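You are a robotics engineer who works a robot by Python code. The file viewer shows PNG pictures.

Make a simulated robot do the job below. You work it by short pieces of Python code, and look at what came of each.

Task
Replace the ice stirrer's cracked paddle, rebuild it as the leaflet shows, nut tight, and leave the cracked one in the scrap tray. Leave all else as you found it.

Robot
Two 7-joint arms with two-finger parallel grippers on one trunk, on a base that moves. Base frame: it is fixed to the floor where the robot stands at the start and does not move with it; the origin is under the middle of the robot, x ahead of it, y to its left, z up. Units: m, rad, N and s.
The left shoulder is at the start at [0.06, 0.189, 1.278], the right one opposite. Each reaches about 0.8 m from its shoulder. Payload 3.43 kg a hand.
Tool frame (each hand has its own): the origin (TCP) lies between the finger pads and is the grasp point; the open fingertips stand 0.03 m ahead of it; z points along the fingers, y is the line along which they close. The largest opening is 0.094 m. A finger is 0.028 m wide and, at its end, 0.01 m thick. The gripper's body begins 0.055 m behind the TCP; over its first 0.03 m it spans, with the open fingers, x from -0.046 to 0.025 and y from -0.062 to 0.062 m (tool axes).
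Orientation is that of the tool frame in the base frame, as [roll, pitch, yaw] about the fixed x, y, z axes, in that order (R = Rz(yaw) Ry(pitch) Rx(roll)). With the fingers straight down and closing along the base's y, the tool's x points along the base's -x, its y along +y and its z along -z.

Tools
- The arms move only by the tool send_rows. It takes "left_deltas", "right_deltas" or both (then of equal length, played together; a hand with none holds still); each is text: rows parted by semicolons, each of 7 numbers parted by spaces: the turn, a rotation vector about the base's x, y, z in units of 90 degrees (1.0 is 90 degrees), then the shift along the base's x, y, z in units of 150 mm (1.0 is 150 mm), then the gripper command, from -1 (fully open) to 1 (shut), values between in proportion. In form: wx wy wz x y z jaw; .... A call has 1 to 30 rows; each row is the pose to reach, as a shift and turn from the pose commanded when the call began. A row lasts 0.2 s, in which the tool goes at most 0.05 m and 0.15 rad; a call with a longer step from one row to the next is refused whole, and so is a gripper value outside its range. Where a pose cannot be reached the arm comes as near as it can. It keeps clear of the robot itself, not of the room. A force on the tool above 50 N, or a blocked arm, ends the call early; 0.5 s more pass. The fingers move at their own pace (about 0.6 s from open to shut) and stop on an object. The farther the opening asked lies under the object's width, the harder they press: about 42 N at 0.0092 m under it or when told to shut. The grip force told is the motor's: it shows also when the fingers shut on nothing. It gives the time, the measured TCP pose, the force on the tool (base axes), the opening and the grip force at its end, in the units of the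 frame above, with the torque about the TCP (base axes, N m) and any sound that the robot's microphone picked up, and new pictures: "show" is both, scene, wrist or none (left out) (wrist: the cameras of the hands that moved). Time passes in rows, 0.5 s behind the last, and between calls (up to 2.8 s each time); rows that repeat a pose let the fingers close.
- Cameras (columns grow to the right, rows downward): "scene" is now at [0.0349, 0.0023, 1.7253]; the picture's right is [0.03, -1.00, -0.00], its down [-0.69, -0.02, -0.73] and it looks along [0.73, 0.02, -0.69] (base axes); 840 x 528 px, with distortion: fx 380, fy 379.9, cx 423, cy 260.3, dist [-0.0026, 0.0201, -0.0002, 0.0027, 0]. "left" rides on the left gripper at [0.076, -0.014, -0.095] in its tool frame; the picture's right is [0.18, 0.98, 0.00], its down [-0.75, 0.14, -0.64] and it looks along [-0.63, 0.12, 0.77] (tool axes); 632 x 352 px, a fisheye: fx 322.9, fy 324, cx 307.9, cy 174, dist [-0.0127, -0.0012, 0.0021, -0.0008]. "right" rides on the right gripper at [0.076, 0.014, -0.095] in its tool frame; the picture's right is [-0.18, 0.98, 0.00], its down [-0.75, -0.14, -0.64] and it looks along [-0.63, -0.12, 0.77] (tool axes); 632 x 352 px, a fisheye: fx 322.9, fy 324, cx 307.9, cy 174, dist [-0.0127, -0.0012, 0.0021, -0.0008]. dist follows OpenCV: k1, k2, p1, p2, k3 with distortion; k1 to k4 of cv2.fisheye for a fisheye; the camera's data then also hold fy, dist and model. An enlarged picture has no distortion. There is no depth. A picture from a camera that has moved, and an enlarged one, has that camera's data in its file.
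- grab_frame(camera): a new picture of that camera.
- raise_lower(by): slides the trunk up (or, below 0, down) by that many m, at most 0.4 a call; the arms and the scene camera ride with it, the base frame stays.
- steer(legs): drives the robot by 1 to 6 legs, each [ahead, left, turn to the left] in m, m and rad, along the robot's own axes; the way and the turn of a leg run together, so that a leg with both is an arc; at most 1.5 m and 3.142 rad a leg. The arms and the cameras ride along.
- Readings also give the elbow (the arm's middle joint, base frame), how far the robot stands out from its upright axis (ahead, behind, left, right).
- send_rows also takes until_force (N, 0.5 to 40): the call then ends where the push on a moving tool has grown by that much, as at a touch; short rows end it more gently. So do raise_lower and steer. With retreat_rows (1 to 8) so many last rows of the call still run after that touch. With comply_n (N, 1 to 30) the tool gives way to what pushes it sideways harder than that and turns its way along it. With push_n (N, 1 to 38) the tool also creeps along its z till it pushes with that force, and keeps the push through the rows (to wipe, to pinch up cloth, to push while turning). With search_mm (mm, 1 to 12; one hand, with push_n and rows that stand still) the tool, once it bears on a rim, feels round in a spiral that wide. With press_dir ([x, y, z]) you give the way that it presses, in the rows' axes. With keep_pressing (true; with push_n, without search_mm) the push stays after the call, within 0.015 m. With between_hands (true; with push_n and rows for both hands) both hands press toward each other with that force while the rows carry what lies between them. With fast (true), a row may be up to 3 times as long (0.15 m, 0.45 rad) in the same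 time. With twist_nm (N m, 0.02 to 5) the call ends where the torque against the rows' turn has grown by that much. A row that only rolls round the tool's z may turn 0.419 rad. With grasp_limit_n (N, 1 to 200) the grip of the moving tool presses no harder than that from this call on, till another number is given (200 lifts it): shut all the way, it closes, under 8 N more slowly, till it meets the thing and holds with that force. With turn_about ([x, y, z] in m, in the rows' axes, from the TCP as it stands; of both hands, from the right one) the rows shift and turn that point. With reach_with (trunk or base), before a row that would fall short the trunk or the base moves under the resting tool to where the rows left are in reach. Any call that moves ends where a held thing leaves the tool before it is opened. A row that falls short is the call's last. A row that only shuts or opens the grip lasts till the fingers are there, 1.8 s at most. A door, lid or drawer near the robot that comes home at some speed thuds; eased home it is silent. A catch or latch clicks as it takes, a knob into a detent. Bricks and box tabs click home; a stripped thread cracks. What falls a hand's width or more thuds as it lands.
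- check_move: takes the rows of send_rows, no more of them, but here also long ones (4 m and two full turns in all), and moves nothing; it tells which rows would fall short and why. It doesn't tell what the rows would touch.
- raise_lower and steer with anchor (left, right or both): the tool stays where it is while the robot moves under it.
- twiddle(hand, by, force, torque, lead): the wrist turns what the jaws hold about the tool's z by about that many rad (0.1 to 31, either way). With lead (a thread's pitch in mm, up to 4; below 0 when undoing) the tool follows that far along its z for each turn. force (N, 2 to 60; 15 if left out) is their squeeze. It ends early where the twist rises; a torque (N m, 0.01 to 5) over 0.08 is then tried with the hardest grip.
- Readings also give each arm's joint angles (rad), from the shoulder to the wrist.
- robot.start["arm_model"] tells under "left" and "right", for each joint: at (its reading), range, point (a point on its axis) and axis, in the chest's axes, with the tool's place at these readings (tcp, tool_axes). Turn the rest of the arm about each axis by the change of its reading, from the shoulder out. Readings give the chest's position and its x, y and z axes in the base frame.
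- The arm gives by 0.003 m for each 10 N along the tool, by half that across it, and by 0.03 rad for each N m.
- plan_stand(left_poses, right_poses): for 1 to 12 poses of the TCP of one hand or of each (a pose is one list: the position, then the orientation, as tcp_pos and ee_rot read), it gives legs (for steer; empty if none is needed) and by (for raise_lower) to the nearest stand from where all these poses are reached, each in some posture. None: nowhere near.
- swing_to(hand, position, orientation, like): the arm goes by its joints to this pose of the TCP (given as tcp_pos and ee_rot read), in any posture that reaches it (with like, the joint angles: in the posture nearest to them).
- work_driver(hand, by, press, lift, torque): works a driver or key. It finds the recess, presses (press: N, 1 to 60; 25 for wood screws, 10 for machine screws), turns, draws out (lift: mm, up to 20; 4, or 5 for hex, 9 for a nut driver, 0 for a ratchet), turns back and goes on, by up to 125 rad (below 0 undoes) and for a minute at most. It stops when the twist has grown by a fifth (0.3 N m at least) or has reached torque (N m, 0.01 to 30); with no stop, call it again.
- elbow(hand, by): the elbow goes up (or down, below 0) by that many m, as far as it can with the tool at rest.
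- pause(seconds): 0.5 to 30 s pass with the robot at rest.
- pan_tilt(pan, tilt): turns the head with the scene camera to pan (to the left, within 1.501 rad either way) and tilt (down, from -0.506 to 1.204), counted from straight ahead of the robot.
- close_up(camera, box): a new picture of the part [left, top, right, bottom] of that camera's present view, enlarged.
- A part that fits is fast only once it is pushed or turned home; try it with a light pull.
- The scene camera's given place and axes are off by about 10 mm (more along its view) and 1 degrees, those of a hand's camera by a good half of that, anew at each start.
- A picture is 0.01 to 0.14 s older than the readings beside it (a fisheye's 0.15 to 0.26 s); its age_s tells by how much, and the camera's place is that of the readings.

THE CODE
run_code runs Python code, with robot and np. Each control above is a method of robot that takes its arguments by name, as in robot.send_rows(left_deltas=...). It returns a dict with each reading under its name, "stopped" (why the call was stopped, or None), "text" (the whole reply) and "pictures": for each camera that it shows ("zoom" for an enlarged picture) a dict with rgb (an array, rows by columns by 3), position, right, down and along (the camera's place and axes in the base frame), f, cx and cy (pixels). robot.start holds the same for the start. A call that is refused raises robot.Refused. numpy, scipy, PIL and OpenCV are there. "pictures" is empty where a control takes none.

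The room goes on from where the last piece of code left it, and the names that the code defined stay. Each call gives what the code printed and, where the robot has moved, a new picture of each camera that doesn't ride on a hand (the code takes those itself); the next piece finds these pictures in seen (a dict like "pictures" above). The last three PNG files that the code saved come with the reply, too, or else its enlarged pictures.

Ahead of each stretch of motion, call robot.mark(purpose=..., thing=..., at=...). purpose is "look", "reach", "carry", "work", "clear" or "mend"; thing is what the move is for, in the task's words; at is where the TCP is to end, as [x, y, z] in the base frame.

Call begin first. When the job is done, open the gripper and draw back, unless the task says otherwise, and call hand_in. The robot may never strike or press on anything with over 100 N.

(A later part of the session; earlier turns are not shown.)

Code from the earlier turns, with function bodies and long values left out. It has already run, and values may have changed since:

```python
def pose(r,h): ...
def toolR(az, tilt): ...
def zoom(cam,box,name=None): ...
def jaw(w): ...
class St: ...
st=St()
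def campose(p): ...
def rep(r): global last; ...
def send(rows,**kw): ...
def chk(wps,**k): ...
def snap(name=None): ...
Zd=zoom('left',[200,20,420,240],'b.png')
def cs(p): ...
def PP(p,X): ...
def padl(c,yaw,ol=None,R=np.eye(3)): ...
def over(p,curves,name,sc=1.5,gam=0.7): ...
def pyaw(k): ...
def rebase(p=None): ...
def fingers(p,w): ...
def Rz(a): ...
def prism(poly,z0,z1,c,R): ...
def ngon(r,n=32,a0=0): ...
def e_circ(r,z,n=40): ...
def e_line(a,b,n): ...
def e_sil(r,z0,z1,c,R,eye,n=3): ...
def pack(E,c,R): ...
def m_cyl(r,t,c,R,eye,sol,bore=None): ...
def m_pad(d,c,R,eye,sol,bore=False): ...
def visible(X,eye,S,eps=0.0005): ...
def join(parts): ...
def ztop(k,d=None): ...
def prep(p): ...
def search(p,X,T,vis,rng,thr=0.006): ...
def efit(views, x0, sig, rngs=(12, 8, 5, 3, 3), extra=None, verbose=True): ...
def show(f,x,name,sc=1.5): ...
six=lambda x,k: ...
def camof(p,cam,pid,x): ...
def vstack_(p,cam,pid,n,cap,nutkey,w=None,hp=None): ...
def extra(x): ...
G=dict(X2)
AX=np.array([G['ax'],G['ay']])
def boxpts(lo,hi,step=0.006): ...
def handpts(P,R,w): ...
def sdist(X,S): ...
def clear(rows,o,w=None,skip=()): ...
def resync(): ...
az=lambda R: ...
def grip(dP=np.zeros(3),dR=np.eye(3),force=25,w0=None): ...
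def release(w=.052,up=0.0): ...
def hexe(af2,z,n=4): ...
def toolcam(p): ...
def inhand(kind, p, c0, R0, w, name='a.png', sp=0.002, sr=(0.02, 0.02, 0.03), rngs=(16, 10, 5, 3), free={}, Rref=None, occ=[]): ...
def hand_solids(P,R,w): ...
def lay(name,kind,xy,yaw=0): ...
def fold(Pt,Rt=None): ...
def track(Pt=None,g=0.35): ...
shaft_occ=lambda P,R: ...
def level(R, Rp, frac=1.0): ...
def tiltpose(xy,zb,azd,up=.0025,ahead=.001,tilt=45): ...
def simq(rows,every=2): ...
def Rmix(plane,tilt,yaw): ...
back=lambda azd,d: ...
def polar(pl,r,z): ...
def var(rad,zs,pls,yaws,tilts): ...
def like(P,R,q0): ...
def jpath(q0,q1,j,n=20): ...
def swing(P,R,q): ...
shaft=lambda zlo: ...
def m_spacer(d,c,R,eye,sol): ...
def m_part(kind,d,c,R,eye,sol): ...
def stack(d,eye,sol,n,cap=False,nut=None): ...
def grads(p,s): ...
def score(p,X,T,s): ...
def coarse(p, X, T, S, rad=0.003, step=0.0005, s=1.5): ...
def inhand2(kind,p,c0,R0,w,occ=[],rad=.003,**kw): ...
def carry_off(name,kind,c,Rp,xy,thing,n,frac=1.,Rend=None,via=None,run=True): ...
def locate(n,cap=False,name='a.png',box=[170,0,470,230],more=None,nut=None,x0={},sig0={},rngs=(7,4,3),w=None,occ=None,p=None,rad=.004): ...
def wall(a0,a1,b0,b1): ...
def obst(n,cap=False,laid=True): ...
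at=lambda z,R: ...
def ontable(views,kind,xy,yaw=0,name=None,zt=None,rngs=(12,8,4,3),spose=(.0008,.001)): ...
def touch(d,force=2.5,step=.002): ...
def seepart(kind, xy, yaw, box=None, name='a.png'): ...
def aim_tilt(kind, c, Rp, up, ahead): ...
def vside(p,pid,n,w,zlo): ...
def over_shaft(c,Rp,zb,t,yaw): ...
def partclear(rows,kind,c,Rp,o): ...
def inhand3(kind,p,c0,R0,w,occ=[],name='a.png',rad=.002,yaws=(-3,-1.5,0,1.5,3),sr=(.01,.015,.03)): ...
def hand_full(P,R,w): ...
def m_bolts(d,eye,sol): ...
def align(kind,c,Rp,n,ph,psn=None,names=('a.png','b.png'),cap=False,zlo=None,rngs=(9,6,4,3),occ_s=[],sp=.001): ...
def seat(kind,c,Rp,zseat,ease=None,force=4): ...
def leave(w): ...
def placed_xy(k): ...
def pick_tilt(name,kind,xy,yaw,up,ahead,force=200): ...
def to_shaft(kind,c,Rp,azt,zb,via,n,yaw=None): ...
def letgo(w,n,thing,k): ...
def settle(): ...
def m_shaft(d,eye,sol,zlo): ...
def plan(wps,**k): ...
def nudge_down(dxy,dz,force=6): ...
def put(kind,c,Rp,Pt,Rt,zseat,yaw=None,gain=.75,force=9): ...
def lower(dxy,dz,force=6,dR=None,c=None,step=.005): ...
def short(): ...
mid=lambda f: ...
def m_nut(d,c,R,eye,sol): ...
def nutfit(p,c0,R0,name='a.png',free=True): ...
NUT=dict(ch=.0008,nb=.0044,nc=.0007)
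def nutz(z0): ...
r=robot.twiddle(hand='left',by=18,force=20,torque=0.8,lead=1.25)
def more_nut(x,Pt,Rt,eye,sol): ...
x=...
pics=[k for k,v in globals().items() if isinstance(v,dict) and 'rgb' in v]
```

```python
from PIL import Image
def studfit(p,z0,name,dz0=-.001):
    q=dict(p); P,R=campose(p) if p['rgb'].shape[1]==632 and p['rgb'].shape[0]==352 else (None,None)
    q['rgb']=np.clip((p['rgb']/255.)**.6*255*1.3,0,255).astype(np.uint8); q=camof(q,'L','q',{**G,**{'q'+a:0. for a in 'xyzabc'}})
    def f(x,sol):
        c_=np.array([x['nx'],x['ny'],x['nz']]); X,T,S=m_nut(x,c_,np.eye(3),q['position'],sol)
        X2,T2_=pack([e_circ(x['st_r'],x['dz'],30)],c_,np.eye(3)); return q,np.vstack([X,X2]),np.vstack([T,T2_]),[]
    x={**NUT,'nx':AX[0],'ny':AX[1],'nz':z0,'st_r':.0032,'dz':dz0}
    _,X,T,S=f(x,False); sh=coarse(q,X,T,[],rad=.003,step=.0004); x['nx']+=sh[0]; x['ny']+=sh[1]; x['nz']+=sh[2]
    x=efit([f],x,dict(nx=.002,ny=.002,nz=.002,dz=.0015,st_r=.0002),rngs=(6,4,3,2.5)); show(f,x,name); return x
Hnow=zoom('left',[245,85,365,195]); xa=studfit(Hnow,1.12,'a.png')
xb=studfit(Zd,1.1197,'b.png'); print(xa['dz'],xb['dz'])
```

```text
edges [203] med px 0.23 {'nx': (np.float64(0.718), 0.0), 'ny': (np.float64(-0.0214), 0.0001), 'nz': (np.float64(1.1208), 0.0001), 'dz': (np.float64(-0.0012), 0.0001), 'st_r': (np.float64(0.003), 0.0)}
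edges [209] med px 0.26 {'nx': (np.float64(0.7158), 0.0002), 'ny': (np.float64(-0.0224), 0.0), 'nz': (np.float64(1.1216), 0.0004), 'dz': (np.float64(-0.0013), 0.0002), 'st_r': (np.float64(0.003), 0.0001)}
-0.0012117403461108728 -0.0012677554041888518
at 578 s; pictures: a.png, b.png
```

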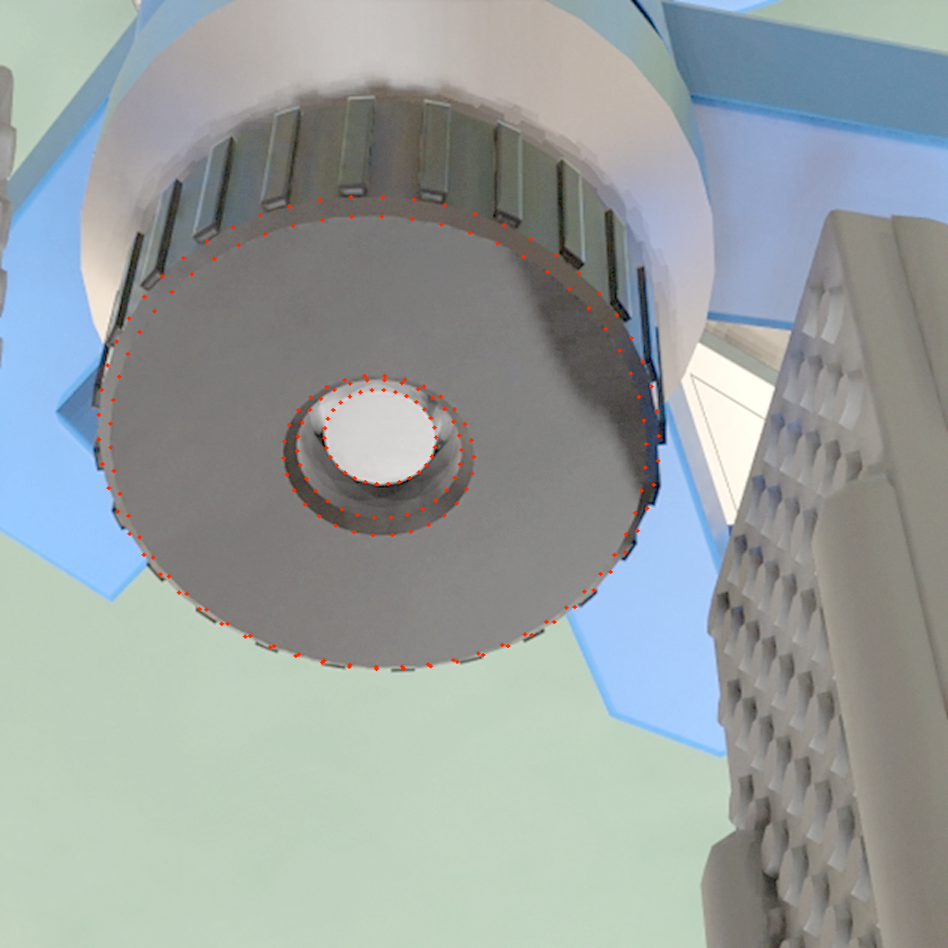

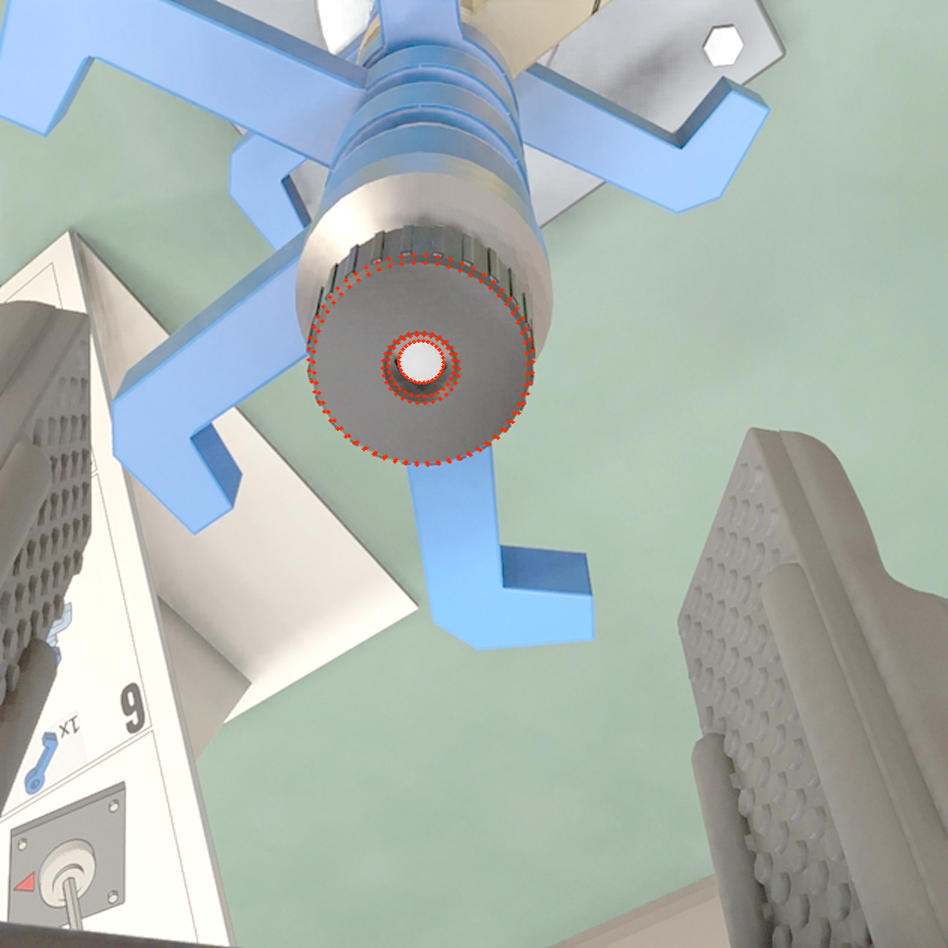

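```python
Pe=np.array([.575,.10,1.22])
wps=[(st.P+[0,0,.025],st.R,jaw(.06),.025),(st.P+[-.005,.005,.06],st.R,jaw(.08)),(Pe,toolR(-20,0),-1)]
rows=plan(wps); clear(rows,obst(15,True)); chk(wps)
robot.mark(purpose='clear',thing='nut',at=list(Pe))
r=send(rows); settle()
zoom('scene',[405,205,525,340],'a.png'); snap('b.png'); zoom('scene',[505,165,705,305],'c.png');
```

```text
clear mm: {'finger-stack': (19, 0), 'finger-shaft': (14, 0)}
15 rows: every row is in reach
t 582.1 stop None | tcp [0.5749 0.1008 1.2185] err mm [-0.1  0.8 -1.5] rot err deg [ 0.07 -0.09 -0.14] F [0.3, 0.5, 0.0] M [0.02, 0.0, 0.0] w 0.0928 grip 0.0 q [0.52, -0.127, 0.447, 2.049, 0.002, 0.77, -0.888] chest 1.2973
  > left joints allow a turn about the tool's z of: [2.094, -3.84]
t 582.6 stop None | tcp [0.5749 0.1008 1.2185] err mm [-0.1  0.8 -1.5] rot err deg [ 0.07 -0.09 -0.14] F [-0.3, 0.1, -0.9] M [-0.02, 0.01, -0.01] w 0.0928 grip 0.0 q [0.52, -0.127, 0.447, 2.049, 0.002, 0.77, -0.888] chest 1.2973
cam-implied tcp [0.5733 0.099  1.2194] vs cmd mm [-1.7 -1.  -0.6] [ 0.01 -0.09 -0.23]
at 583 s; pictures: scene, a.png, b.png, c.png
```

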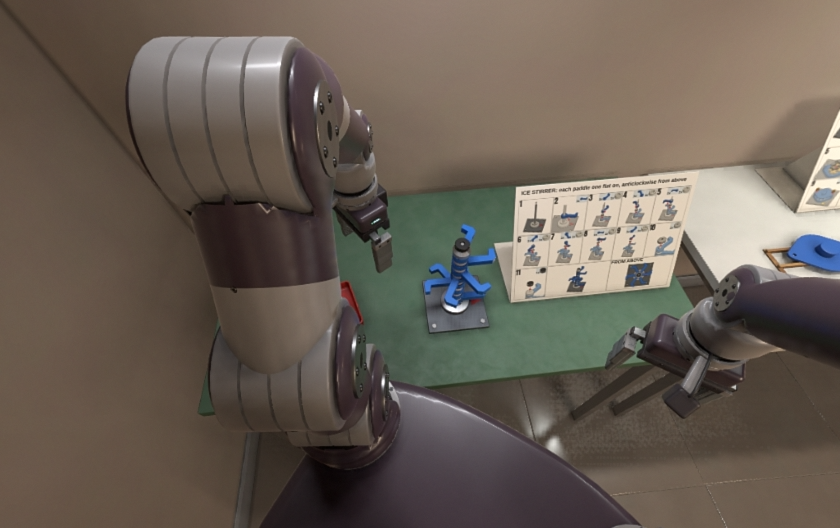

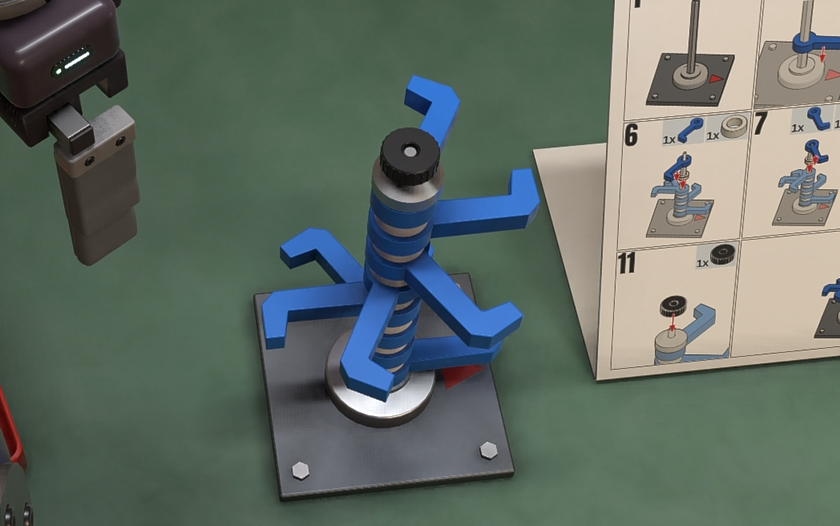

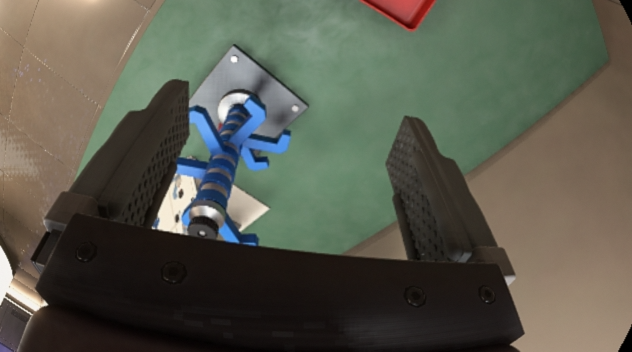

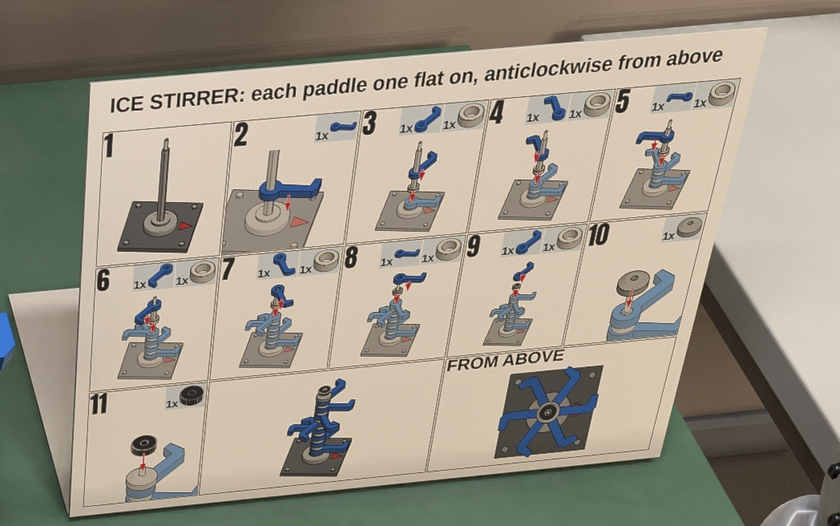

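Request:
hand_in()

```text
Handed in.
```

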